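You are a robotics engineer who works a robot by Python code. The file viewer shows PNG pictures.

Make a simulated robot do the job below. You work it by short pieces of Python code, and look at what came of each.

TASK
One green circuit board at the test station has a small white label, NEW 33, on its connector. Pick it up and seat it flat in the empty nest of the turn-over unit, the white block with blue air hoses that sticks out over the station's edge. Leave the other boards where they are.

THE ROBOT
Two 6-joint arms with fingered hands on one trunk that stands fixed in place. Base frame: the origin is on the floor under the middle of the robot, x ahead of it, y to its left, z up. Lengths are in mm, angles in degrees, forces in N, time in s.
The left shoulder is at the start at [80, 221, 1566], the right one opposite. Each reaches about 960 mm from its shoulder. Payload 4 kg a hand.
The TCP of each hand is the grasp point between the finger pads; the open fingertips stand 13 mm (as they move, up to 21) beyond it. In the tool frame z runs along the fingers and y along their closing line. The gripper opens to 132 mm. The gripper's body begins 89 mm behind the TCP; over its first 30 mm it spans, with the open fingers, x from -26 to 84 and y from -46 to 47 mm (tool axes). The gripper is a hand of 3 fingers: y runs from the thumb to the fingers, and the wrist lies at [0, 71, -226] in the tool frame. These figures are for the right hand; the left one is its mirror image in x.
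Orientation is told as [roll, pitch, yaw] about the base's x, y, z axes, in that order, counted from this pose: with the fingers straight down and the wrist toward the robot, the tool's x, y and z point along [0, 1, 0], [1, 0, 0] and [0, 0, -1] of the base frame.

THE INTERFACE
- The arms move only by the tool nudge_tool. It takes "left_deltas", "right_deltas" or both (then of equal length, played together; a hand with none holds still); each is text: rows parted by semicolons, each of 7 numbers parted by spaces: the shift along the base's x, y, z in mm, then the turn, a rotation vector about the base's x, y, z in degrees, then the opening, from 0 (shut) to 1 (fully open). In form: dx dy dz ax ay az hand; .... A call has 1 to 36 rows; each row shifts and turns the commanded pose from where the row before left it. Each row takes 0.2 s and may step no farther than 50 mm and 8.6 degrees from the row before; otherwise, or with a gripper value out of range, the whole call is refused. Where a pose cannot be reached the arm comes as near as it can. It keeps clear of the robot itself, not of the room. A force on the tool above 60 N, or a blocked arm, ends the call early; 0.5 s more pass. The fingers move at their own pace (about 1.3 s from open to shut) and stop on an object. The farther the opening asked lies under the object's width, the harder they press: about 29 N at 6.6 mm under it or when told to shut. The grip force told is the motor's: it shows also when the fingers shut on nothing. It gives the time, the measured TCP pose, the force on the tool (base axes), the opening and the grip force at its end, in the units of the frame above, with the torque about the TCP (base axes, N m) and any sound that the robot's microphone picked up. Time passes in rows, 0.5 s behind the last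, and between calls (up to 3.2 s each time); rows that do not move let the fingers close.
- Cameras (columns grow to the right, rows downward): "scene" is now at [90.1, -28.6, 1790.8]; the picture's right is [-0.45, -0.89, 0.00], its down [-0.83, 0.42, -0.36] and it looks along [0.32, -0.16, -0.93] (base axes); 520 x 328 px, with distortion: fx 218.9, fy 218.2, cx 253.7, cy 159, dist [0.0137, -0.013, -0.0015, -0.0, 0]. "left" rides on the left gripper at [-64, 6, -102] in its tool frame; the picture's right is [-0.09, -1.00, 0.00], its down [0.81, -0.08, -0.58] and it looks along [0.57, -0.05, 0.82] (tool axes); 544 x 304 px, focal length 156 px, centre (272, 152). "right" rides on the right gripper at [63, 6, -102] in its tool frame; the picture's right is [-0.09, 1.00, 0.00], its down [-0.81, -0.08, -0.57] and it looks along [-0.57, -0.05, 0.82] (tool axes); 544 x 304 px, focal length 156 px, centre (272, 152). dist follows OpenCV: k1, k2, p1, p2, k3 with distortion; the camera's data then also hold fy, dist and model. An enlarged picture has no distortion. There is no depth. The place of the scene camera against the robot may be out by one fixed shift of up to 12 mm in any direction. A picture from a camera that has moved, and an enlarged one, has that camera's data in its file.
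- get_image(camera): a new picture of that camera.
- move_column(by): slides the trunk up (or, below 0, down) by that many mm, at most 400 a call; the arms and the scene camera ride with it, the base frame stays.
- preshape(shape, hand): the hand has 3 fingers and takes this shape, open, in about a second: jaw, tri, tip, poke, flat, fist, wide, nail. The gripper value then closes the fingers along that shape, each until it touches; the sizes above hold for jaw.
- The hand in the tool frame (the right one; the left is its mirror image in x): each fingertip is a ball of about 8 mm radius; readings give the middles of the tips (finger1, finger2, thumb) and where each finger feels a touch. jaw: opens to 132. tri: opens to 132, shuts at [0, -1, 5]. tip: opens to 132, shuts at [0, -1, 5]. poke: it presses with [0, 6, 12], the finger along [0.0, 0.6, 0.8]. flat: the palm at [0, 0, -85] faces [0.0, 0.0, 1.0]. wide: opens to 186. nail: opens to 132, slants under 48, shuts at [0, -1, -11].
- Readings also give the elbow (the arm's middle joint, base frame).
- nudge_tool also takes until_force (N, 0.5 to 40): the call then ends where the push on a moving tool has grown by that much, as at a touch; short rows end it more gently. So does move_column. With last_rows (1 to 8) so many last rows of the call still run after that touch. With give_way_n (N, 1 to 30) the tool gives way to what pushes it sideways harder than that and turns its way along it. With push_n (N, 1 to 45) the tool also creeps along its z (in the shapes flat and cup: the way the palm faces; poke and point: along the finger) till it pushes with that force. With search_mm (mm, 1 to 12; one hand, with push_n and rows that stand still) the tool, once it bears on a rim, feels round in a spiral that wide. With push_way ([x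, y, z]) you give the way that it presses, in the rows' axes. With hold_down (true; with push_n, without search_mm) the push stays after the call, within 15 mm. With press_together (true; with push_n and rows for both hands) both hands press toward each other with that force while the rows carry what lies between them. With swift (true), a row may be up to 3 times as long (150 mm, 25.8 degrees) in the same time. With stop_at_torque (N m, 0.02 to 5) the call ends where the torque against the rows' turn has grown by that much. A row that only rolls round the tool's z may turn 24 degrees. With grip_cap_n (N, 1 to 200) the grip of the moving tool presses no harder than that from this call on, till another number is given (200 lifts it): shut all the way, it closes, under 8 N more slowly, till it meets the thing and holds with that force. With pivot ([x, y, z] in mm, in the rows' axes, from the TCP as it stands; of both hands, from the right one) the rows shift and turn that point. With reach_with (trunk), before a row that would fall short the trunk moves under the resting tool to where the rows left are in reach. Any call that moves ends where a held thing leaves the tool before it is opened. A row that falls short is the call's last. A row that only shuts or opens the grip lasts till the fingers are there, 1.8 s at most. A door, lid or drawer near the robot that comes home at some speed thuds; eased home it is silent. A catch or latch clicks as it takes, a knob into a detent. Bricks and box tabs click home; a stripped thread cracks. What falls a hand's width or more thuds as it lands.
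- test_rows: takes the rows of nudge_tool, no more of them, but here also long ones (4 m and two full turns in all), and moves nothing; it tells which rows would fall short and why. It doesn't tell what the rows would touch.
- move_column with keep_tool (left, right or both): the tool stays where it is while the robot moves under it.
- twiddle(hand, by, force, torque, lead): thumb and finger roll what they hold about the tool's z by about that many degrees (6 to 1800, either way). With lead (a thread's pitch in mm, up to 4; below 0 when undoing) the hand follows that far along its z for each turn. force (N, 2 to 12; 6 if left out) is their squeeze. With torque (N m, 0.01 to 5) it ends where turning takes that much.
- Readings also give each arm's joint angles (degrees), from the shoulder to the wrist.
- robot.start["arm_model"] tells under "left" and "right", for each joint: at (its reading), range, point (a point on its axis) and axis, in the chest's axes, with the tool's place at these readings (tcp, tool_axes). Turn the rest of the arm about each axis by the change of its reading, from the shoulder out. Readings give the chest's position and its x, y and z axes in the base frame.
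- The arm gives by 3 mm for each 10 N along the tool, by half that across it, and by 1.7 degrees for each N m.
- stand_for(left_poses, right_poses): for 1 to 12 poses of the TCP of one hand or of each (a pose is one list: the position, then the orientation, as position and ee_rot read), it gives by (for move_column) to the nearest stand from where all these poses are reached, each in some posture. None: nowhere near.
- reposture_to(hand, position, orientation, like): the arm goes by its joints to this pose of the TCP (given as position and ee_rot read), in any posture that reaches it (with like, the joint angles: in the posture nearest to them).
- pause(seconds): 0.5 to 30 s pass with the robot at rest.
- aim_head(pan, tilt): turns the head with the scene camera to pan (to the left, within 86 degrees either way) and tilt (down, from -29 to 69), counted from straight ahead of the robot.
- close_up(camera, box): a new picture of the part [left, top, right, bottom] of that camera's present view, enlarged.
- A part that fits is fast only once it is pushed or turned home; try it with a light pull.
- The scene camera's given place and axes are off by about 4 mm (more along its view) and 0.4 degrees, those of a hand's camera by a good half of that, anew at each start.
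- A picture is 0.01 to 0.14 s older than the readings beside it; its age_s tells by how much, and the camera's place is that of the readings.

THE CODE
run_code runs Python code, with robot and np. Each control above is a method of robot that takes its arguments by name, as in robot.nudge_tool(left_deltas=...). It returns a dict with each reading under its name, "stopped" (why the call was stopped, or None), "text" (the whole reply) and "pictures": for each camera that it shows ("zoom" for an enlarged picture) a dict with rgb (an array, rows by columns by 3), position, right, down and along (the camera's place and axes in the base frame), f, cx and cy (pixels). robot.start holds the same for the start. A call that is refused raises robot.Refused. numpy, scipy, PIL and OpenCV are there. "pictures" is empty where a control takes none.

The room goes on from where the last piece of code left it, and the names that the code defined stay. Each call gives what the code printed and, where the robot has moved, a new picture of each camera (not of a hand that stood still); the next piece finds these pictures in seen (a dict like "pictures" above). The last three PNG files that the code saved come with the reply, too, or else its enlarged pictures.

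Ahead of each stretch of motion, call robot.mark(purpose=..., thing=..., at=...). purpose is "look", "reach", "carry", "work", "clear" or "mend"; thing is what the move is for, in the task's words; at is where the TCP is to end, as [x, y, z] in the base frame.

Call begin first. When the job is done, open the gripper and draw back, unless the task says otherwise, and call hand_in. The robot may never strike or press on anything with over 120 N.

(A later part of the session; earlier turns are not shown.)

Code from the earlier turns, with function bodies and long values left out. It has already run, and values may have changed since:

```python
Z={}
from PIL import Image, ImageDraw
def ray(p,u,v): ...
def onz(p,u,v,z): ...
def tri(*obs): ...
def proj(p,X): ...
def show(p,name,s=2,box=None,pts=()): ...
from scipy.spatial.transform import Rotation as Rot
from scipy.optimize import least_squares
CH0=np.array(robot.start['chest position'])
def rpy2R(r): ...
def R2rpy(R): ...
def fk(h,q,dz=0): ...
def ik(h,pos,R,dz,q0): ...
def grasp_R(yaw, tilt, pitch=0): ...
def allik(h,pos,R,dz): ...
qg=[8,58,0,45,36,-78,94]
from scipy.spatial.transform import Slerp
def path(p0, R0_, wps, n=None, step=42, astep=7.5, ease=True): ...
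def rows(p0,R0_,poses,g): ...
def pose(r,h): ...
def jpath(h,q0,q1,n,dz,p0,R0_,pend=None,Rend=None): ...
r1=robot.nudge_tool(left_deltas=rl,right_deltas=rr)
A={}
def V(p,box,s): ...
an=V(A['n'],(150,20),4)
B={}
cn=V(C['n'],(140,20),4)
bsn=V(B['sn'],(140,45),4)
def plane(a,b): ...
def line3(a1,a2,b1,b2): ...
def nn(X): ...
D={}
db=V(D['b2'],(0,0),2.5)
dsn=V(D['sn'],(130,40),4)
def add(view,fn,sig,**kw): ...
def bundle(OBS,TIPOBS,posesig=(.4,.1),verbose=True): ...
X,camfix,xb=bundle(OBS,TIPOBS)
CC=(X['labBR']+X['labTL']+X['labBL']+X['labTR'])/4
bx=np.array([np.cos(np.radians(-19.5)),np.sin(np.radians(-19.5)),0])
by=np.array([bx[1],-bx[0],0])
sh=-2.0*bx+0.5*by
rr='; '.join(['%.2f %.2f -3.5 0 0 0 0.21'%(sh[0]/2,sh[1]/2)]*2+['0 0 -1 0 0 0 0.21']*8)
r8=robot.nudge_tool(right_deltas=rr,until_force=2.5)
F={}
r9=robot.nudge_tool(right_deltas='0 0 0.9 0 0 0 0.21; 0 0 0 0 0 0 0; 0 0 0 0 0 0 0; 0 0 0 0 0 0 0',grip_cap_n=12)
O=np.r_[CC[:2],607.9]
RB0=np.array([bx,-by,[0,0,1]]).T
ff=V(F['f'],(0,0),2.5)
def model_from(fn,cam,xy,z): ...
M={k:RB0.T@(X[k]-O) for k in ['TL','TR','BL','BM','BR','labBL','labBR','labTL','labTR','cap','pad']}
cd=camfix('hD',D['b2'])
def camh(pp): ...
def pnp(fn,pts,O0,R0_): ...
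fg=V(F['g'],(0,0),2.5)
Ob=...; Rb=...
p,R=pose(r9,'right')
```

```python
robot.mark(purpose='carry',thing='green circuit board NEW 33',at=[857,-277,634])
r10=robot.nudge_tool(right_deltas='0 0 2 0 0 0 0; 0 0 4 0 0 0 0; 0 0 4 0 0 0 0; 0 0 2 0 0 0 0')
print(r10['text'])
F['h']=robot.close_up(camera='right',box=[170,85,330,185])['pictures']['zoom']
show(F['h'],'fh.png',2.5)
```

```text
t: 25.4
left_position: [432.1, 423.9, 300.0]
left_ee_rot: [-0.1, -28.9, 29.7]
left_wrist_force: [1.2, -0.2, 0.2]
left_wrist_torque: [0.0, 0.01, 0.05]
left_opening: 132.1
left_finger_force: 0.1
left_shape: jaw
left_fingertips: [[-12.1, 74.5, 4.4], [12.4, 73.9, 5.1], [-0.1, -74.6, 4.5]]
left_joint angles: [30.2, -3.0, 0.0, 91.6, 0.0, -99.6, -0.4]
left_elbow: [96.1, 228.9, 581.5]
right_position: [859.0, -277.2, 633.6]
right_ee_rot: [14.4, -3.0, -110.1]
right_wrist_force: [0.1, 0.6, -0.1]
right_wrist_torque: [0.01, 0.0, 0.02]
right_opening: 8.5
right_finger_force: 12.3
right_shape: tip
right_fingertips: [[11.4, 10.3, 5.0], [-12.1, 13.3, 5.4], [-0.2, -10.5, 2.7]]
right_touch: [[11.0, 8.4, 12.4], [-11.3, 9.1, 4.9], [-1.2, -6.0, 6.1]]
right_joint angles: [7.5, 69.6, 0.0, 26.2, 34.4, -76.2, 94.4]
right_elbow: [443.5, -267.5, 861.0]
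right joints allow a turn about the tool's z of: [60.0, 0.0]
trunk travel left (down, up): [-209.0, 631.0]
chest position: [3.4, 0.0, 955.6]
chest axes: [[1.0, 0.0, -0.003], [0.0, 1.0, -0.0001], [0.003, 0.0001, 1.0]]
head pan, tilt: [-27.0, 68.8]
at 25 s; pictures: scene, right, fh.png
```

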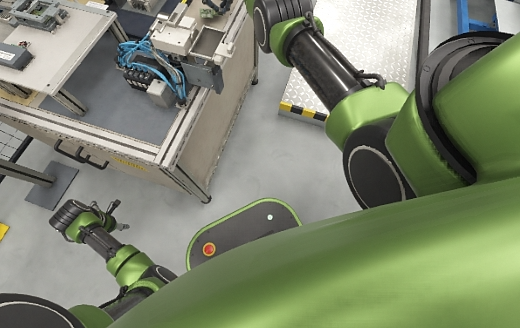

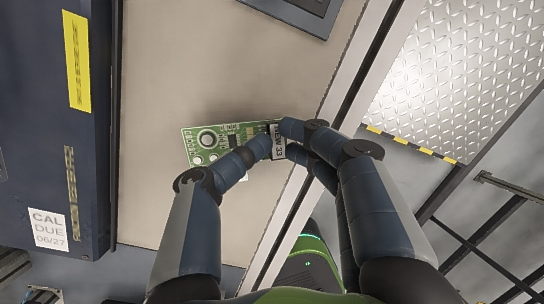

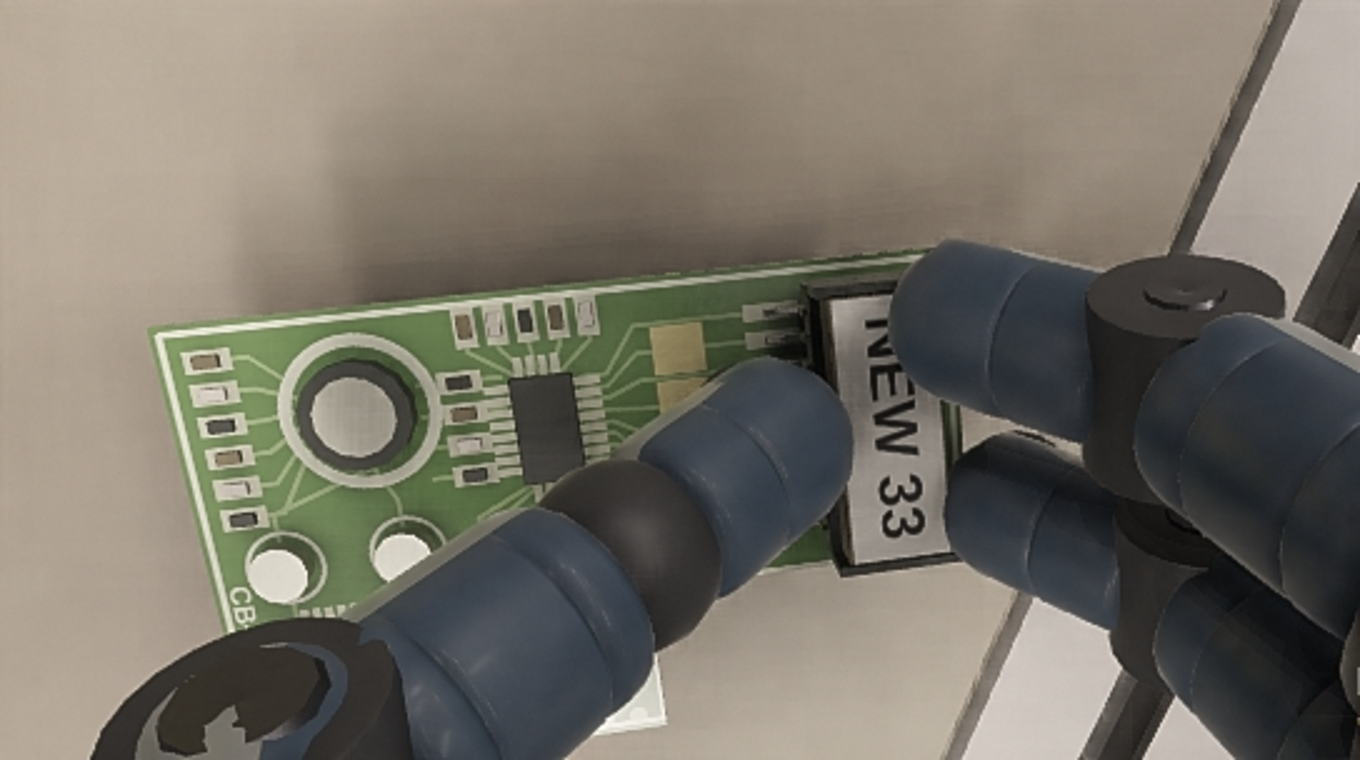

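```python
fh=V(F['h'],(0,0),2.5)
Ob2,Rb2=pnp(fh,dict(TL=(147,328),BM=(667,723),cap=(354,415),labBL=(856,563),labTL=(831,301),r1=(205,361),r6=(244,519),c2=(279,576),padTL=(651,325),padTR=(702,321),t1=(463,328),t5=(586,314)),O,RB0)
p,R=pose(r10,'right')
Ot=R.T@(Ob2-p);Rt=R.T@Rb2
p9,R9=pose(r9,'right');print(Ot,R9.T@(Ob-p9),np.degrees(Rot.from_matrix(Rt@(R9.T@Rb).T).as_rotvec()))
# nest frame
NC=(X['FL']+X['FR']+X['NL']+X['NR'])/4
ax=(X['FL']+X['FR']-X['NL']-X['NR']);nyaw=np.degrees(np.arctan2(ax[1],ax[0]));print('nest',NC,nyaw)
def board_R(yaw,nose=0,roll=0):
    a=np.radians(yaw);y=-np.array([np.cos(a),np.sin(a),0]);x=np.cross(y,[0,0,1])
    return np.array([x,y,[0,0,1]]).T@Rot.from_euler('x',nose,degrees=True).as_matrix()@Rot.from_euler('y',-roll,degrees=True).as_matrix()
BCEN=np.array([-8.5,31.95,-1.6])
def tcp_for(cen,Rb_):
    Ob_=cen-Rb_@BCEN;R_=Rb_@Rt.T
    return Ob_-R_@Ot,R_
pP,RP=tcp_for(np.r_[NC[:2],778],board_R(nyaw,-1));print(pP,R2rpy(RP))
for dz in (0,-50,-100,-150,-200):
    for up in (0,30,60):
        q,e=ik('right',pP+[0,0,up],RP,dz,[0,30,0,60,20,-100,30]);print(dz,up,q.round(0),round(e,1))
```

```text
rms 0.46 O [ 860.9 -276.9  619.3] nose up 7.7 top edge up -4.4 yaw -111.0
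[-1.89217898 -1.66566757 14.24524542] [-1.06217808 -0.14765901 14.77681507] [-0.55649766 -1.67855032 -0.16565029]
nest [ 561.77167541 -138.64210399  778.97258298] -44.74899797944278
[ 587.58141089 -156.19358582  794.29791051] [ 18.778705   -11.71977713 -44.71999966]
0 0 [  1.  35.   0.  12.  35. -63.  15.] 3.8
0 30 [  1.  24.   0.  38.  32. -76.  24.] 0.0
0 60 [  1.  20.   0.  50.  31. -83.  28.] 0.0
-50 0 [  1.  21.   0.  47.  31. -81.  27.] 0.0
-50 30 [  1.  18.   0.  57.  31. -87.  31.] 0.0
-50 60 [  1.  16.   0.  65.  31. -93.  34.] 0.0
-100 0 [  1.  17.   0.  62.  31. -91.  33.] 0.0
-100 30 [  1.  16.   0.  69.  31. -96.  36.] 0.0
-100 60 [   1.   15.    0.   76.   31. -100.   39.] 0.0
-150 0 [  1.  15.   0.  74.  31. -99.  38.] 0.0
-150 30 [   1.   15.    0.   79.   32. -103.   40.] 0.0
-150 60 [   1.   15.    0.   84.   32. -108.   43.] 0.0
-200 0 [   1.   14.    0.   83.   32. -106.   42.] 0.0
-200 30 [   1.   15.    0.   87.   33. -110.   45.] 0.0
-200 60 [   1.   15.    0.   91.   34. -114.   48.] 0.0
at 25 s; pictures: none, as the robot has not moved
```

```python
print('block square',tri(cn(165,445),bsn(85,215)),'tower',tri(an(905,880),cn(985,955)), tri(bsn(880,515),dsn(1030,540)))
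Rs=Slerp([0,1],Rot.from_matrix([R,RP]))
for W,s in [((715,-262,840),.4),((715,-262,840),.55),((700,-255,835),.5)]:
    RW=Rs(s).as_matrix()
    for dz in (-405,-300,-175):
        q,e=ik('right',np.array(W,float),RW,dz,qg);print(W,s,dz,q.round(0),round(e,1),fk('right',q,dz)[2][3].round(0))
```

```text
block square (array([ 594.6, -115.4,  786.6]), [6.7, 6.7]) tower (array([ 509.1, -180.2,  801.1]), [0.2, 0.2]) (array([ 501.3, -178.6,  801.8]), [0.2, 0.2])
(715, -262, 840) 0.4 -405 [  10.   41.    0.   82.   41. -112.   87.] 0.0 [ 351. -266.  904.]
(715, -262, 840) 0.4 -300 [  10.   35.    0.   75.   38. -102.   78.] 0.0 [ 323. -261.  981.]
(715, -262, 840) 0.4 -175 [ 10.  34.   0.  56.  37. -86.  66.] 0.0 [ 316. -260. 1100.]
(715, -262, 840) 0.55 -405 [  10.   41.    0.   81.   42. -115.   78.] 7.9 [ 352. -268.  905.]
(715, -262, 840) 0.55 -300 [  10.   36.    0.   73.   38. -106.   69.] 0.0 [ 329. -264.  987.]
(715, -262, 840) 0.55 -175 [ 10.  35.   0.  54.  37. -90.  56.] 0.0 [ 323. -263. 1107.]
(700, -255, 835) 0.5 -405 [   9.   39.    0.   86.   42. -115.   83.] 5.0 [ 340. -264.  892.]
(700, -255, 835) 0.5 -300 [   9.   33.    0.   77.   39. -106.   73.] 0.0 [ 313. -259.  973.]
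(700, -255, 835) 0.5 -175 [  9.  31.   0.  59.  37. -90.  61.] 0.0 [ 304. -258. 1091.]
at 25 s; pictures: none, as the robot has not moved
```

```python
robot.mark(purpose='carry',thing='green circuit board NEW 33',at=[587,-156,830])
r11=robot.move_column(by=212)
print(r11['stopped'],r11['right_position'],r11['right_opening'],r11['right_finger_force'],r11['right_touch'])
if r11['stopped'] is None and r11['right_opening']>6:
    p,R=pose(r11,'right')
    W=np.array([720,-263,840.]);RW=Rs(.38).as_matrix()
    PP=path(p,R,[(W,RW)],step=28,astep=5)
    rr=rows(p,R,PP,0)
    t=robot.test_rows(right_deltas=rr)['text'];print(t)
    if t.startswith('every'):
        r12=robot.nudge_tool(right_deltas=rr)
        print(r12['stopped'],r12['right_position'],r12['right_ee_rot'],r12['right_opening'],r12['right_finger_force'],r12['right_touch'],r12['right_joint angles'])
F['i']=robot.close_up(camera='right',box=[170,85,330,185])['pictures']['zoom']
show(F['i'],'fi.png',2.5)
```

```text
Traceback (most recent call last):
  File "code36", line 4, in <module>
    print(r11['stopped'],r11['right_position'],r11['right_opening'],r11['right_finger_force'],r11['right_touch'])
                                                                                              ~~~^^^^^^^^^^^^^^^
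KeyError: 'right_touch'
at 28 s; pictures: scene, right, left
```

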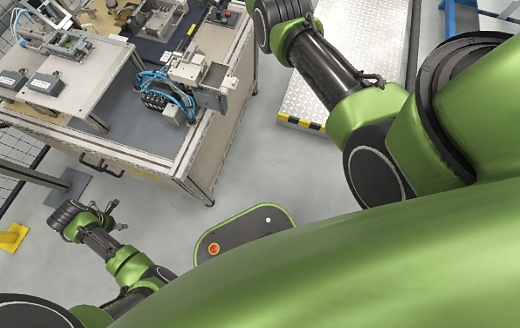

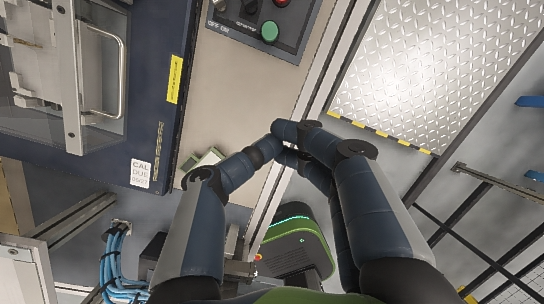

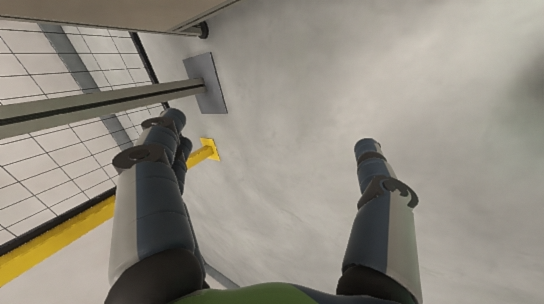

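```python
print(r11['text'])
Gv={}
Gv['r']=robot.close_up(camera='right',box=[160,125,260,205])['pictures']['zoom']
Gv['s']=robot.close_up(camera='scene',box=[175,20,245,70])['pictures']['zoom']
show(Gv['r'],'gr.png',2);show(Gv['s'],'gs.png',2.5)
```

```text
t: 27.6
left_position: [434.2, 425.0, 420.1]
left_ee_rot: [-0.1, -28.8, 29.7]
left_wrist_force: [-0.1, -0.1, 0.7]
left_wrist_torque: [-0.03, 0.01, -0.01]
left_opening: 132.1
left_finger_force: 0.1
left_shape: jaw
left_fingertips: [[-12.1, 74.5, 4.4], [12.4, 73.9, 5.1], [-0.1, -74.6, 4.5]]
left_joint angles: [30.3, -3.1, 0.0, 92.4, 0.0, -100.2, -0.5]
left_elbow: [96.5, 230.4, 695.7]
right_position: [858.3, -276.5, 752.1]
right_ee_rot: [14.3, -3.0, -110.1]
right_wrist_force: [-0.2, -1.4, 1.0]
right_wrist_torque: [-0.01, 0.0, 0.01]
right_opening: 2.7
right_finger_force: 12.0
right_shape: tip
right_fingertips: [[12.6, 5.2, 2.8], [-11.9, 4.7, 3.2], [0.4, -3.1, 0.5]]
right_joint angles: [7.5, 69.3, 0.0, 27.3, 34.3, -76.8, 94.9]
right_elbow: [442.6, -266.6, 974.8]
trunk travel left (down, up): [-322.0, 518.0]
chest position: [4.5, 0.6, 1071.4]
chest axes: [[1.0, 0.0, -0.0037], [0.0, 1.0, -0.0001], [0.0037, 0.0001, 1.0]]
head pan, tilt: [-27.0, 68.8]
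stopped: the held thing left the tool; the commanded pose is now the measured one
at 28 s; pictures: gr.png, gs.png
```

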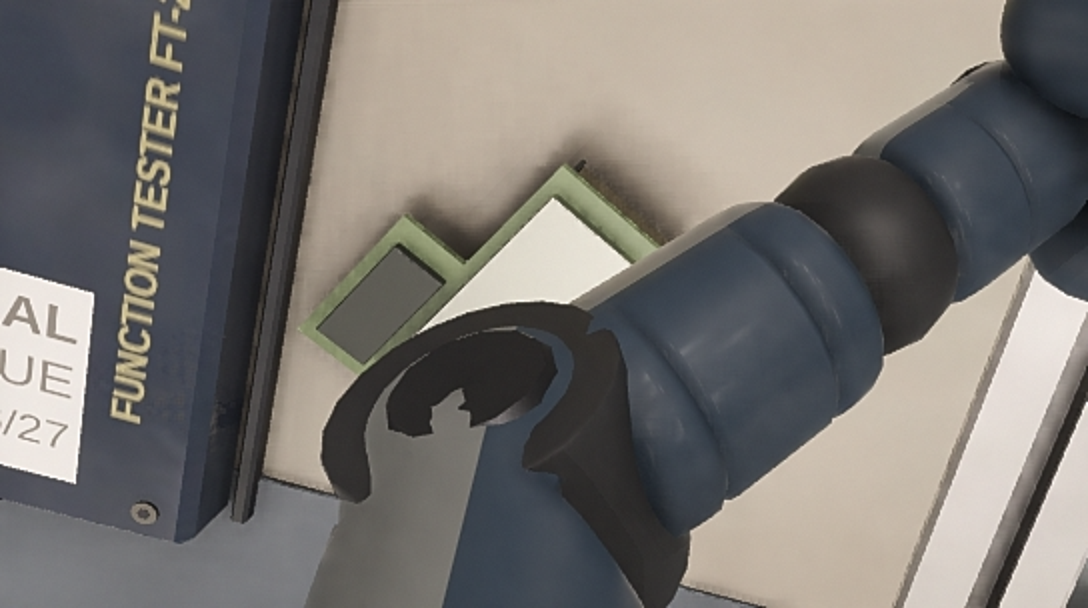

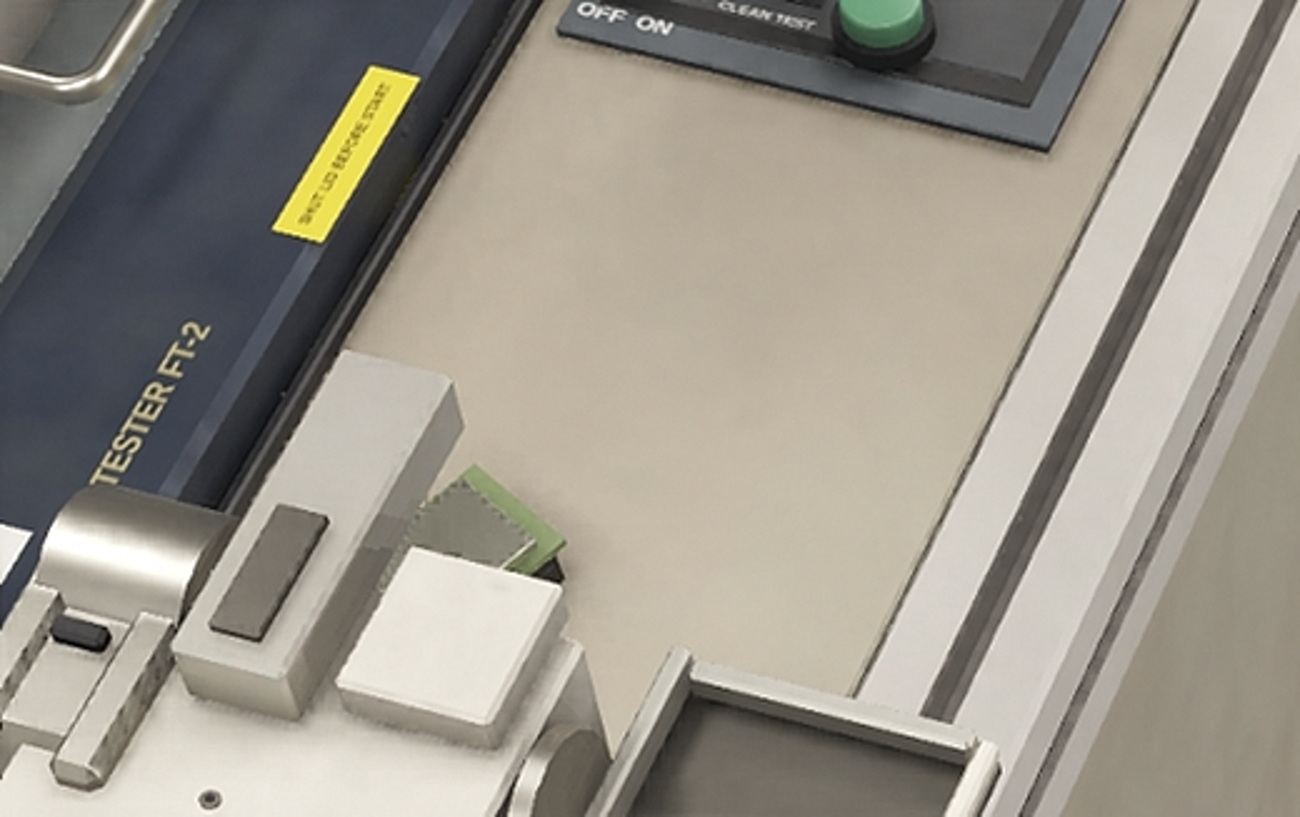

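```python
robot.mark(purpose='mend',thing='green circuit board NEW 33',at=[858,-277,752])
r13=robot.preshape(shape='jaw',hand='right')
print(r13['right_position'],r13['right_ee_rot'],r13['right_opening'])
Gv['full']=robot.get_image(camera='right')['pictures']['right']
Gv['r2']=robot.close_up(camera='right',box=[160,130,260,205])['pictures']['zoom']
show(Gv['r2'],'gr2.png',2.5);show(Gv['full'],'gfull.png',2)
```

```text
[858.1, -276.5, 753.9] [14.4, -3.0, -110.1] 129.9
at 29 s; pictures: scene, right, gr2.png, gfull.png
```

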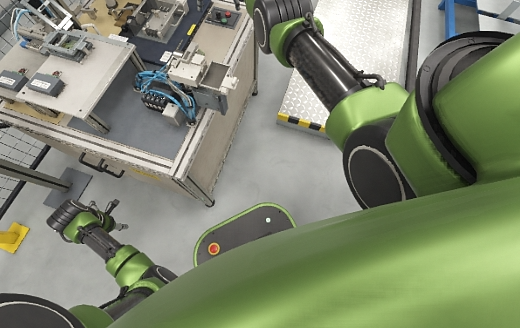

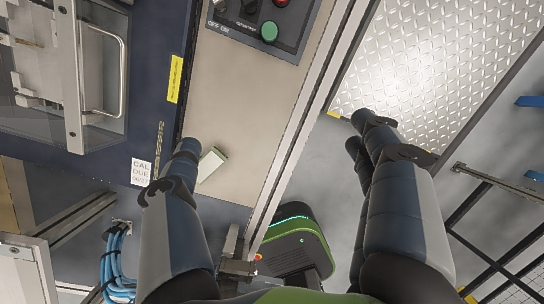

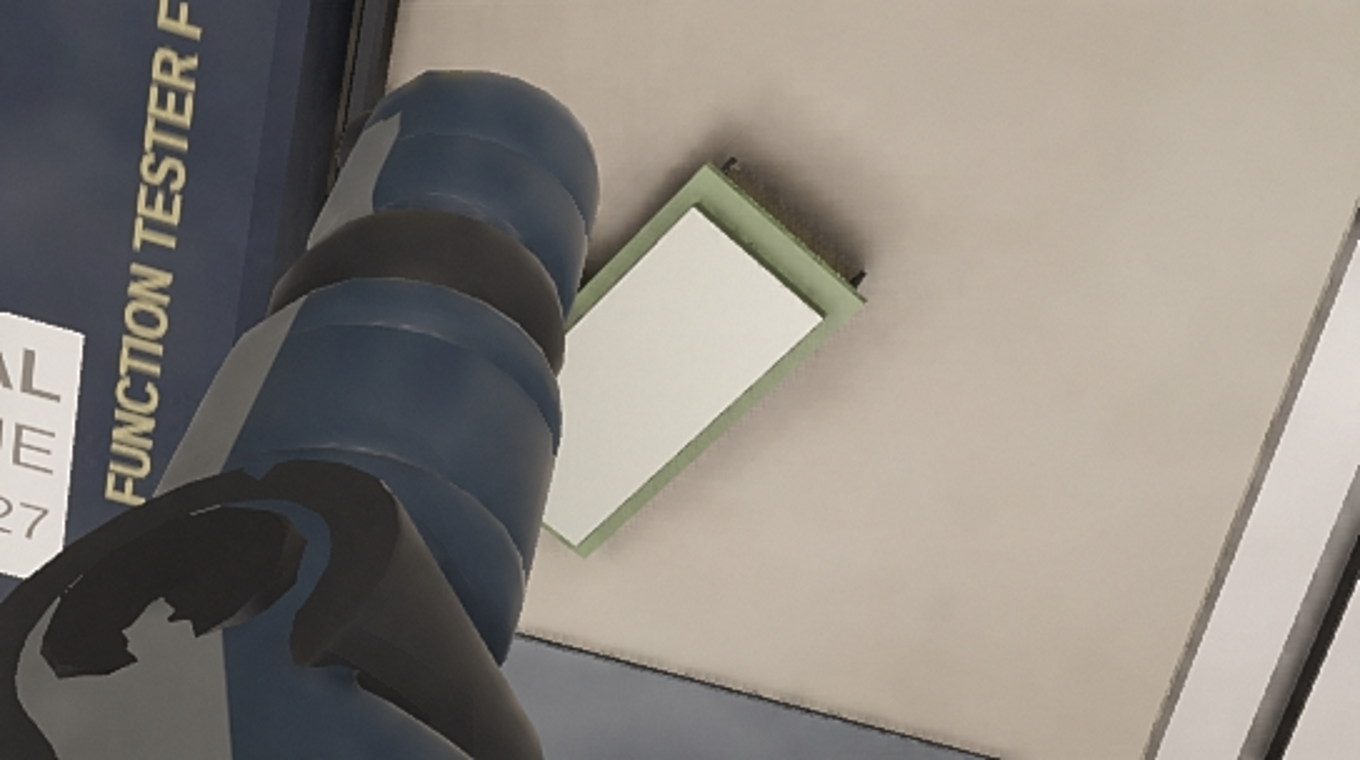

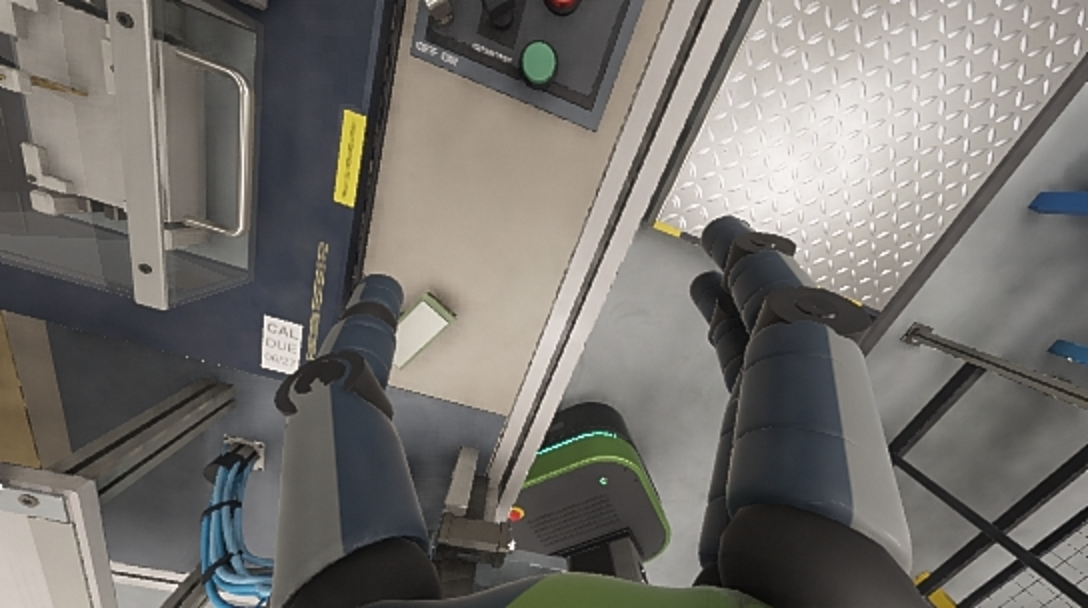

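```python
for k in ['TL','TR','BL','BM','BR','notch']: M[k+'_']=M[k]+[0,0,-1.6]
def cams(pp):
    m=xb[6:12];Rc=np.array([pp['right'],pp['down'],pp['along']]).T;Rn=Rc@Rot.from_rotvec(np.radians(m[3:])).as_matrix()
    return dict(pp,position=pp['position']+Rc@m[:3],right=Rn[:,0],down=Rn[:,1],along=Rn[:,2])
def pnp2(sets,O0,R0_):
    def f(x):
        R=Rot.from_rotvec(x[3:]).as_matrix()@R0_;r=[]
        for cf,fn,pts,w in sets:
            for k,xy in pts.items():
                pp,u,v=fn(*xy);r+=list(w*(proj(cf(pp),x[:3]+R@M[k])-[u,v]))
        return r
    s=least_squares(f,np.r_[O0,0,0,0]);R=Rot.from_rotvec(s.x[3:]).as_matrix()@R0_
    print('rms',np.sqrt(np.mean(s.fun**2)).round(2),'O',s.x[:3].round(1),'nose up',np.degrees(np.arcsin(R[2,1])).round(1),'top edge up',np.degrees(np.arcsin(R[2,0])).round(1),'yaw',np.degrees(np.arctan2(-R[1,1],-R[0,1])).round(1))
    return s.x[:3],R
gr=V(Gv['r'],(0,0),2);gr2=V(Gv['r2'],(0,0),2.5);gs=V(Gv['s'],(0,0),2.5)
Ou,Ru=pnp2([(camh,gr2,dict(BR_=(709,163),TR_=(867,299),TL_=(584,558)),1),(camh,gr,dict(BR_=(567,165),BM_=(406,213),BL_=(299,330),notch_=(466,262)),1),(cams,gs,dict(BR_=(476,465),TR_=(567,541)),.5)],[815,-215,617],board_R(-70,-6)@np.diag([-1,1,-1]))
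for k in ['TL_','TR_','BL_','BM_','BR_','notch_','labBL','labTL','labTR','cap','c2']: print(k,(Ou+Ru@M[k]).round(1))
def T2(*obs): return tri(*[(cf(o[0]),o[1],o[2]) for cf,o in obs])
gf=V(Gv['full'],(0,0),2)
print('yellow label corner',T2((camh,gf(354,207)),(cams,gs(320,243))),T2((camh,gf(368,113)),(cams,gs(420,76))))
print('plate corner',T2((camh,gf(596,130)),(cams,gs(1049,151))))
print('gray bar',T2((camh,gf(477,450)),(cams,gs(450,375))),T2((camh,gf(459,446)),(cams,gs(342,349))))
print('tester foot',onz(camh(Gv['r']),262/2,478/2,604),onz(camh(Gv['r']),335/2,0,604))
```

```text
rms 0.44 O [ 840.3 -164.   614.4] nose up -6.3 top edge up -1.1 yaw -72.4
TL_ [801.5 -99.2 607.4]
TR_ [ 826.6 -178.6  616.7]
BL_ [850.8 -83.5 608.4]
BM_ [ 864.6 -127.   613.5]
BR_ [ 859.9 -168.   617.4]
notch_ [ 848.8 -132.3  613.2]
labBL [ 852.6 -155.7  603. ]
labTL [ 825.7 -164.3  602.9]
labTR [ 829.2 -174.5  603.9]
cap [ 817.8 -114.3  604.7]
c2 [829.7 -99.3 603.8]
yellow label corner (array([ 940.6, -159.1,  622.9]), [0.4, 0.4]) (array([ 987.4, -204.2,  620.7]), [0.7, 0.7])
plate corner (array([ 912.3, -347.5,  602.3]), [0.0, 0.0])
gray bar (array([ 769.3, -166.3,  711.5]), [16.0, 16.0]) (array([ 779.2, -152.1,  713.1]), [21.7, 21.7])
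tester foot [819.53079334 -45.78100048 604.        ] [ 912.20825067 -136.80867406  604.        ]
at 29 s; pictures: none, as the robot has not moved
```

```python
zn=V(Z['n'],(0,0),1);b1=V(B['sn'],(0,0),1)
U={}
for k,a,b in [('barFL',(209,38),(342,349)),('barFR',(236,46),(450,375)),('barNL',(175,112),(176,650)),('barNR',(200,120),(295,679)),('sqFL',(226,88),(412,548)),('sqFR',(259,97),(560,587)),('sqNR',(244,131),(490,723)),('cylFL',(153,67),(80,490)),('cylFR',(190,75),(235,517))]:
    U[k]=T2((cams,zn(*a)),(cams,gs(*b)));print(k,U[k])
obst={'barFR':U['barFR'][0],'barNR':U['barNR'][0],'barFL':U['barFL'][0],'sqFR':U['sqFR'][0],'sqNR':U['sqNR'][0],'tower':np.array([509,-180,803.]),'tower2':np.array([500,-171,803.]),'FL':X['FL'],'FR':X['FR']}
def segd(P,a,b):
    t=np.clip((P-a)@(b-a)/((b-a)@(b-a)),0,1);return np.linalg.norm(P-a-t*(b-a)),t
def clear(q,dz):
    p,R,P=fk('right',q,dz);w=P[5];ax=(w-P[4])/np.linalg.norm(w-P[4]);a=w-ax*340
    return {k:(round(segd(v,a,w)[0]),round(segd(v,a,w)[1],2)) for k,v in obst.items()}
Gc=Ou+Ru@np.array([0,8,0]);print(Gc)
for tilt,pit in [(0,0),(-5,0),(-5,3),(-8,3),(0,4),(-10,4)]:
    R=grasp_R(-162.4,tilt,pit);Gp=np.r_[Gc[:2],616.]
    for dz in (-500,-520,-540,-560,-580):
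        q,e=ik('right',Gp,R,dz,[0,60,0,30,10,-50,140])
        if e<.3 and q[3]>16: print(tilt,pit,dz,q.round(0),'wrist',fk('right',q,dz)[2][5].round(0),clear(q,dz));break
```

```text
barFL (array([ 678.5, -116.4,  810.9]), [0.6, 0.6])
barFR (array([ 660.5, -131.8,  813.8]), [0.3, 0.3])
barNL (array([633.1, -66.2, 803.8]), [0.5, 0.5])
barNR (array([617.4, -81.8, 804.1]), [1.2, 1.2])
sqFL (array([ 632.4, -110.9,  807.8]), [0.7, 0.7])
sqFR (array([ 614. , -131.3,  806.3]), [0.6, 0.6])
sqNR (array([ 592.7, -108.9,  804.5]), [0.9, 0.9])
cylFL (array([681.2, -65. , 799.2]), [0.6, 0.6])
cylFR (array([659.7, -88.2, 801.8]), [1.3, 1.3])
[ 837.91406924 -156.4608366   613.47412027]
0 0 -540 [ -3.  63.   0.  26.  12. -50. 161.] wrist [ 770. -178.  842.] {'barFR': (61, np.float64(0.69)), 'barNR': (113, np.float64(0.57)), 'barFL': (75, np.float64(0.74)), 'sqFR': (68, np.float64(0.55)), 'sqNR': (90, np.float64(0.49)), 'tower': (47, np.float64(0.24)), 'tower2': (51, np.float64(0.21)), 'FL': (74, np.float64(0.56)), 'FR': (70, np.float64(0.43))}
-5 0 -560 [ -2.  64.   0.  26.  17. -53. 160.] wrist [ 776. -197.  841.] {'barFR': (74, np.float64(0.67)), 'barNR': (126, np.float64(0.54)), 'barFL': (89, np.float64(0.72)), 'sqFR': (79, np.float64(0.53)), 'sqNR': (101, np.float64(0.47)), 'tower': (46, np.float64(0.22)), 'tower2': (52, np.float64(0.19)), 'FL': (79, np.float64(0.54)), 'FR': (65, np.float64(0.41))}
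-5 3 -520 [ -2.  61.   0.  25.  20. -46. 157.] wrist [ 765. -200.  837.] {'barFR': (77, np.float64(0.7)), 'barNR': (130, np.float64(0.58)), 'barFL': (92, np.float64(0.76)), 'sqFR': (84, np.float64(0.57)), 'sqNR': (106, np.float64(0.51)), 'tower': (59, np.float64(0.26)), 'tower2': (64, np.float64(0.23)), 'FL': (85, np.float64(0.58)), 'FR': (74, np.float64(0.45))}
-8 3 -520 [ -1.  65.   0.  18.  25. -44. 154.] wrist [ 769. -211.  835.] {'barFR': (88, np.float64(0.7)), 'barNR': (141, np.float64(0.58)), 'barFL': (102, np.float64(0.75)), 'sqFR': (96, np.float64(0.56)), 'sqNR': (118, np.float64(0.5)), 'tower': (76, np.float64(0.26)), 'tower2': (81, np.float64(0.23)), 'FL': (97, np.float64(0.58)), 'FR': (87, np.float64(0.46))}
0 4 -500 [ -3.  58.   0.  27.  15. -43. 159.] wrist [ 756. -183.  836.] {'barFR': (63, np.float64(0.73)), 'barNR': (116, np.float64(0.62)), 'barFL': (77, np.float64(0.79)), 'sqFR': (72, np.float64(0.6)), 'sqNR': (94, np.float64(0.54)), 'tower': (55, np.float64(0.29)), 'tower2': (59, np.float64(0.26)), 'FL': (77, np.float64(0.61)), 'FR': (73, np.float64(0.48))}
-10 4 -520 [ -0.  63.   0.  20.  28. -45. 153.] wrist [ 767. -219.  833.] {'barFR': (93, np.float64(0.7)), 'barNR': (145, np.float64(0.57)), 'barFL': (108, np.float64(0.75)), 'sqFR': (99, np.float64(0.56)), 'sqNR': (121, np.float64(0.5)), 'tower': (73, np.float64(0.26)), 'tower2': (79, np.float64(0.23)), 'FL': (98, np.float64(0.58)), 'FR': (83, np.float64(0.46))}
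at 29 s; pictures: none, as the robot has not moved
```

```python
Gv['arm']=robot.close_up(camera='scene',box=[220,0,460,200])['pictures']['zoom']
pp=cams(Gv['arm']);dzn=r13['chest position'][2]-CH0[2]
pf,Rf,P=fk('right',r13['right_joint angles'],dzn);print(dzn,pf,r13['right_position'],P[3],r13['right_elbow'])
w=P[5];ax=(w-P[4])/np.linalg.norm(w-P[4])
im=Image.fromarray(Gv['arm']['rgb']).resize((520*3,327*3),Image.BICUBIC);d=ImageDraw.Draw(im)
for s in range(0,360,40):
    c=w-ax*s;a=(c-pp['position']);b=np.cross(a,ax);b/=np.linalg.norm(b)
    for rad,col in ((0,'white'),(30,'cyan'),(40,'yellow'),(50,'red'),(60,'magenta')):
        for sg in (1,-1):
            x,y=3*proj(pp,c+sg*rad*b);d.ellipse([x-3,y-3,x+3,y+3],fill=col)
    x,y=3*proj(pp,c);d.text((x+5,y),str(s),fill='white')
im.save('arm.png')
```

```text
-496.4000000000001 [ 856.51860106 -275.83646781  758.72769952] [858.1, -276.5, 753.9] [ 441.4173794  -267.65797833  973.82940364] [439.1, -270.5, 973.2]
at 29 s; pictures: arm.png
```

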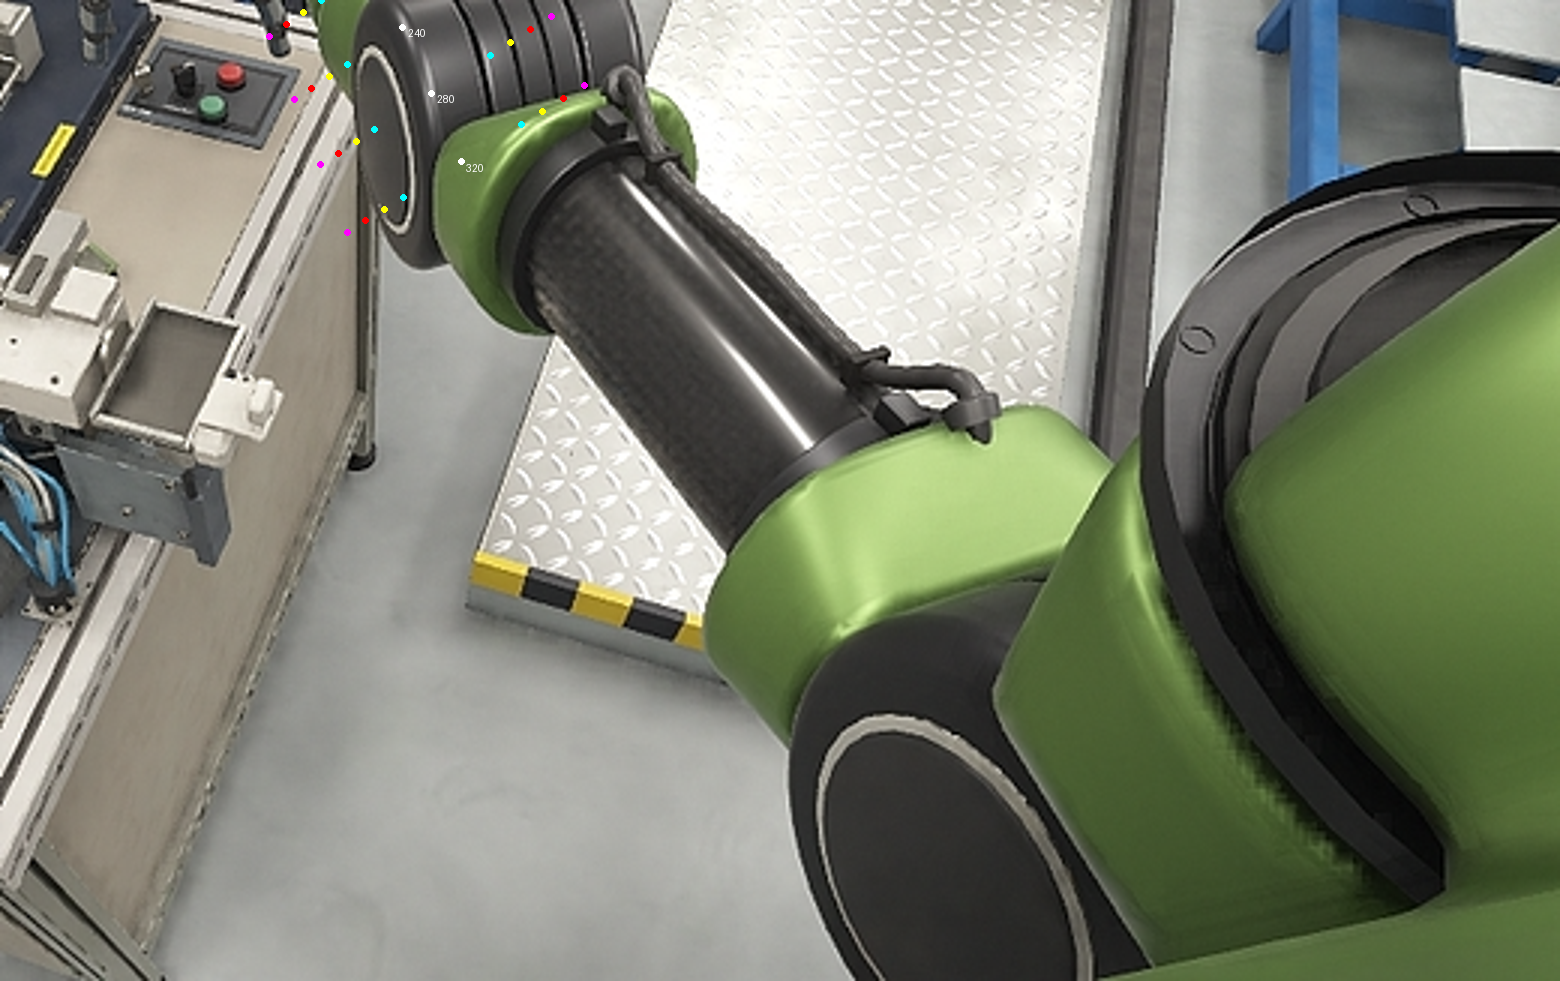

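```python
Gv['arm']=robot.close_up(camera='scene',box=[30,185,200,310])['pictures']['zoom']
def armov(pic,h,q,dzn,name,sc=3):
    pp=cams(pic)
    pf,Rf,P=fk(h,q,dzn)
    w=P[5];ax=(w-P[4])/np.linalg.norm(w-P[4])
    im=Image.fromarray(pic['rgb']);im=im.resize((im.width*sc,im.height*sc),Image.BICUBIC);d=ImageDraw.Draw(im)
    for s in range(0,360,40):
        c=w-ax*s;a=(c-pp['position']);b=np.cross(a,ax);b/=np.linalg.norm(b)
        for rad,col in ((0,'white'),(30,'cyan'),(40,'yellow'),(50,'red'),(60,'magenta')):
            for sg in (1,-1):
                x,y=sc*proj(pp,c+sg*rad*b);d.ellipse([x-3,y-3,x+3,y+3],fill=col)
        x,y=sc*proj(pp,c);d.text((x+5,y),str(s),fill='white')
    return im
armov(Gv['arm'],'left',r13['left_joint angles'],dzn,'').save('arm.png')
armov(A['scene'],'right',r1['right_joint angles'],0,'',sc=8).crop((230*8,60*8,350*8,200*8)).save('arm2.png')
```

```text
at 29 s; pictures: arm.png, arm2.png
```

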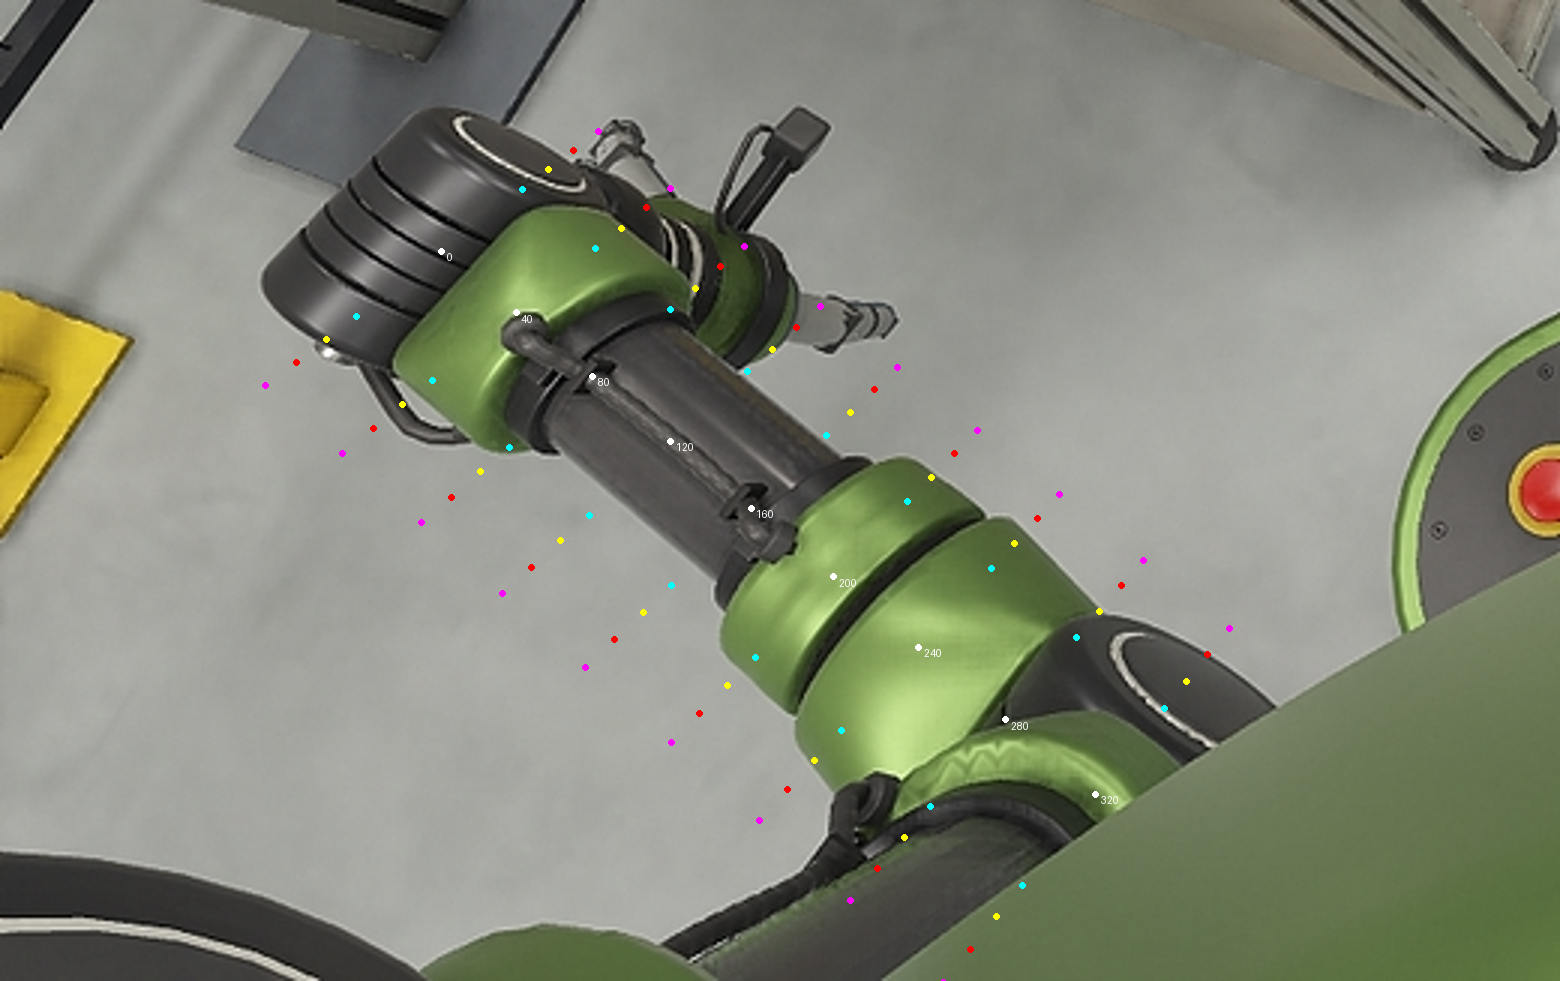

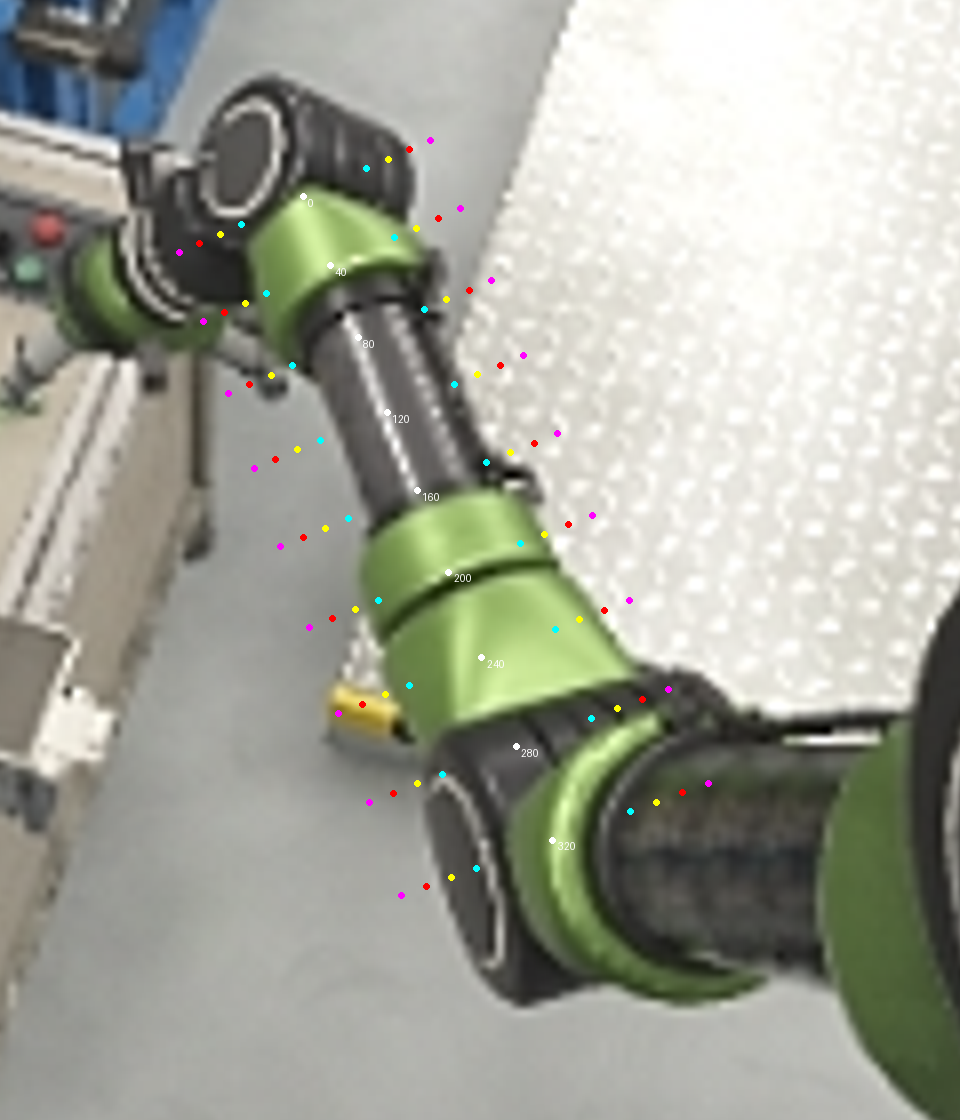

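```python
jt=np.array([[11.8,24,5.2],[-11.8,24,5.2],[0,-24,4.2]])
def edge_margins(R,yc):
    T=(R@jt.T).T;c=Ou+Ru@np.array([0,yc,-.8]);Gp=np.r_[c[:2]-(R@[0,0,4.7])[:2],603+8.3-T[:,2].min()]
    return Gp,[round(float((Ru.T@(Gp+t-Ou))[2]+.8),1) for t in T]
off=np.array(r13['right_position'])-pf
for tilt,pit in [(0,0),(0,-1),(-2,0),(-3,0),(-4,0),(-3,1),(-5,0),(3,0)]:
    R=grasp_R(-162.4,tilt,pit);Gp,mg=edge_margins(R,5)
    for dz in range(-490,-600,-5):
        q,e=ik('right',Gp-off,R,dz,[0,60,0,30,10,-50,140])
        if e<.3 and q[3]>16:
            c=clear(q,dz);print(tilt,pit,dz,Gp.round(1),mg,q.round(0),{k:c[k][0] for k in ('tower','tower2','barFR','FR')});break
```

```text
0 0 -515 [ 838.8 -159.2  616.5] [4.1, 1.5, 2.7] [ -3.  65.   0.  17.  13. -44. 159.] {'tower': 80, 'tower2': 83, 'barFR': 72, 'FR': 96}
0 -1 -530 [ 838.9 -159.2  616.1] [4.1, 1.5, 3.6] [ -3.  66.   0.  19.  12. -47. 161.] {'tower': 71, 'tower2': 75, 'barFR': 70, 'FR': 90}
-2 0 -525 [ 838.8 -159.4  616.9] [4.1, 0.7, 2.3] [ -3.  65.   0.  20.  15. -47. 159.] {'tower': 72, 'tower2': 76, 'barFR': 75, 'FR': 89}
-3 0 -525 [ 838.8 -159.5  617.1] [4.1, 0.3, 2.1] [ -2.  67.   0.  16.  17. -46. 158.] {'tower': 80, 'tower2': 84, 'barFR': 79, 'FR': 95}
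-4 0 -530 [ 838.9 -159.5  617.3] [4.1, -0.1, 1.9] [ -2.  66.   0.  18.  18. -47. 158.] {'tower': 76, 'tower2': 81, 'barFR': 81, 'FR': 92}
-3 1 -515 [ 838.8 -159.5  617.5] [4.1, 0.3, 1.3] [ -2.  64.   0.  19.  17. -45. 158.] {'tower': 77, 'tower2': 81, 'barFR': 79, 'FR': 92}
-5 0 -535 [ 838.9 -159.6  617.5] [4.1, -0.5, 1.7] [ -2.  66.   0.  18.  19. -48. 158.] {'tower': 74, 'tower2': 78, 'barFR': 83, 'FR': 89}
3 0 -505 [ 838.7 -159.   617.1] [2.9, 1.5, 2.1] [ -4.  65.   0.  16.   9. -42. 161.] {'tower': 83, 'tower2': 86, 'barFR': 66, 'FR': 99}
at 29 s; pictures: none, as the robot has not moved
```

```python
seedsL=[[a,30,0,60,b,c,d] for a in (-35,) for b in (-100,0,100) for c in (-70,50) for d in (-140,0,140)]
def allik2(h,pos,R,dz,seeds):
    out=[]
    for s in seeds:
        q,e=ik(h,pos,R,dz,s)
        if e<.5 and not any(np.abs(q-o).max()<3 for o in out): out.append(q)
    return out
def left_grasp(mode,xoff=-1.5,h=8.6):
    # tool pose in the board frame
    y=np.array([0,-1.,0]) if mode=='fo' else np.array([0,1.,0]);z=np.array([0,0,-1.]);Rl=np.array([np.cross(y,z),y,z]).T
    return np.array([xoff,0,h+4.6]),Rl
for mode in ('fo','to'):
  for yaw in (nyaw,nyaw+180):
    Rb_=board_R(yaw);Ob_=np.r_[NC[:2],777.5]-Rb_@BCEN
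    t,Rl=left_grasp(mode);pos=Ob_+Rb_@t;R=Rb_@Rl
    print(mode,round(yaw),pos.round(0),R2rpy(R).round(0))
    for dz in (-50,-150,-200,-250,-300,-400):
        print('   ',dz,[q.round(0).tolist() for q in allik2('left',pos,R,dz,seedsL)])
```

```text
fo -45 [ 589. -156.  792.] [  0.   0. -45.]
    -50 []
    -150 []
    -200 []
    -250 []
    -300 []
    -400 []
fo 135 [ 534. -121.  792.] [  0.   0. 135.]
    -50 [[-36.0, 28.0, 0.0, 36.0, 14.0, -25.0, 161.0]]
    -150 [[-36.0, 19.0, 0.0, 67.0, 8.0, -47.0, 168.0]]
    -200 [[-36.0, 18.0, 0.0, 77.0, 7.0, -56.0, 169.0]]
    -250 [[-36.0, 19.0, 0.0, 85.0, 6.0, -64.0, 170.0]]
    -300 [[-36.0, 20.0, 0.0, 91.0, 6.0, -72.0, 171.0]]
    -400 []
to -45 [ 589. -156.  792.] [  0.   0. 135.]
    -50 []
    -150 [[-36.0, 33.0, 0.0, 45.0, 9.0, -39.0, 166.0]]
    -200 [[-36.0, 31.0, 0.0, 58.0, 8.0, -49.0, 168.0]]
    -250 [[-36.0, 30.0, 0.0, 68.0, 7.0, -58.0, 169.0]]
    -300 [[-36.0, 31.0, 0.0, 75.0, 6.0, -66.0, 170.0]]
    -400 [[-36.0, 35.0, 0.0, 84.0, 6.0, -80.0, 172.0]]
to 135 [ 534. -121.  792.] [  0.   0. -45.]
    -50 []
    -150 []
    -200 []
    -250 []
    -300 []
    -400 []
at 29 s; pictures: none, as the robot has not moved
```

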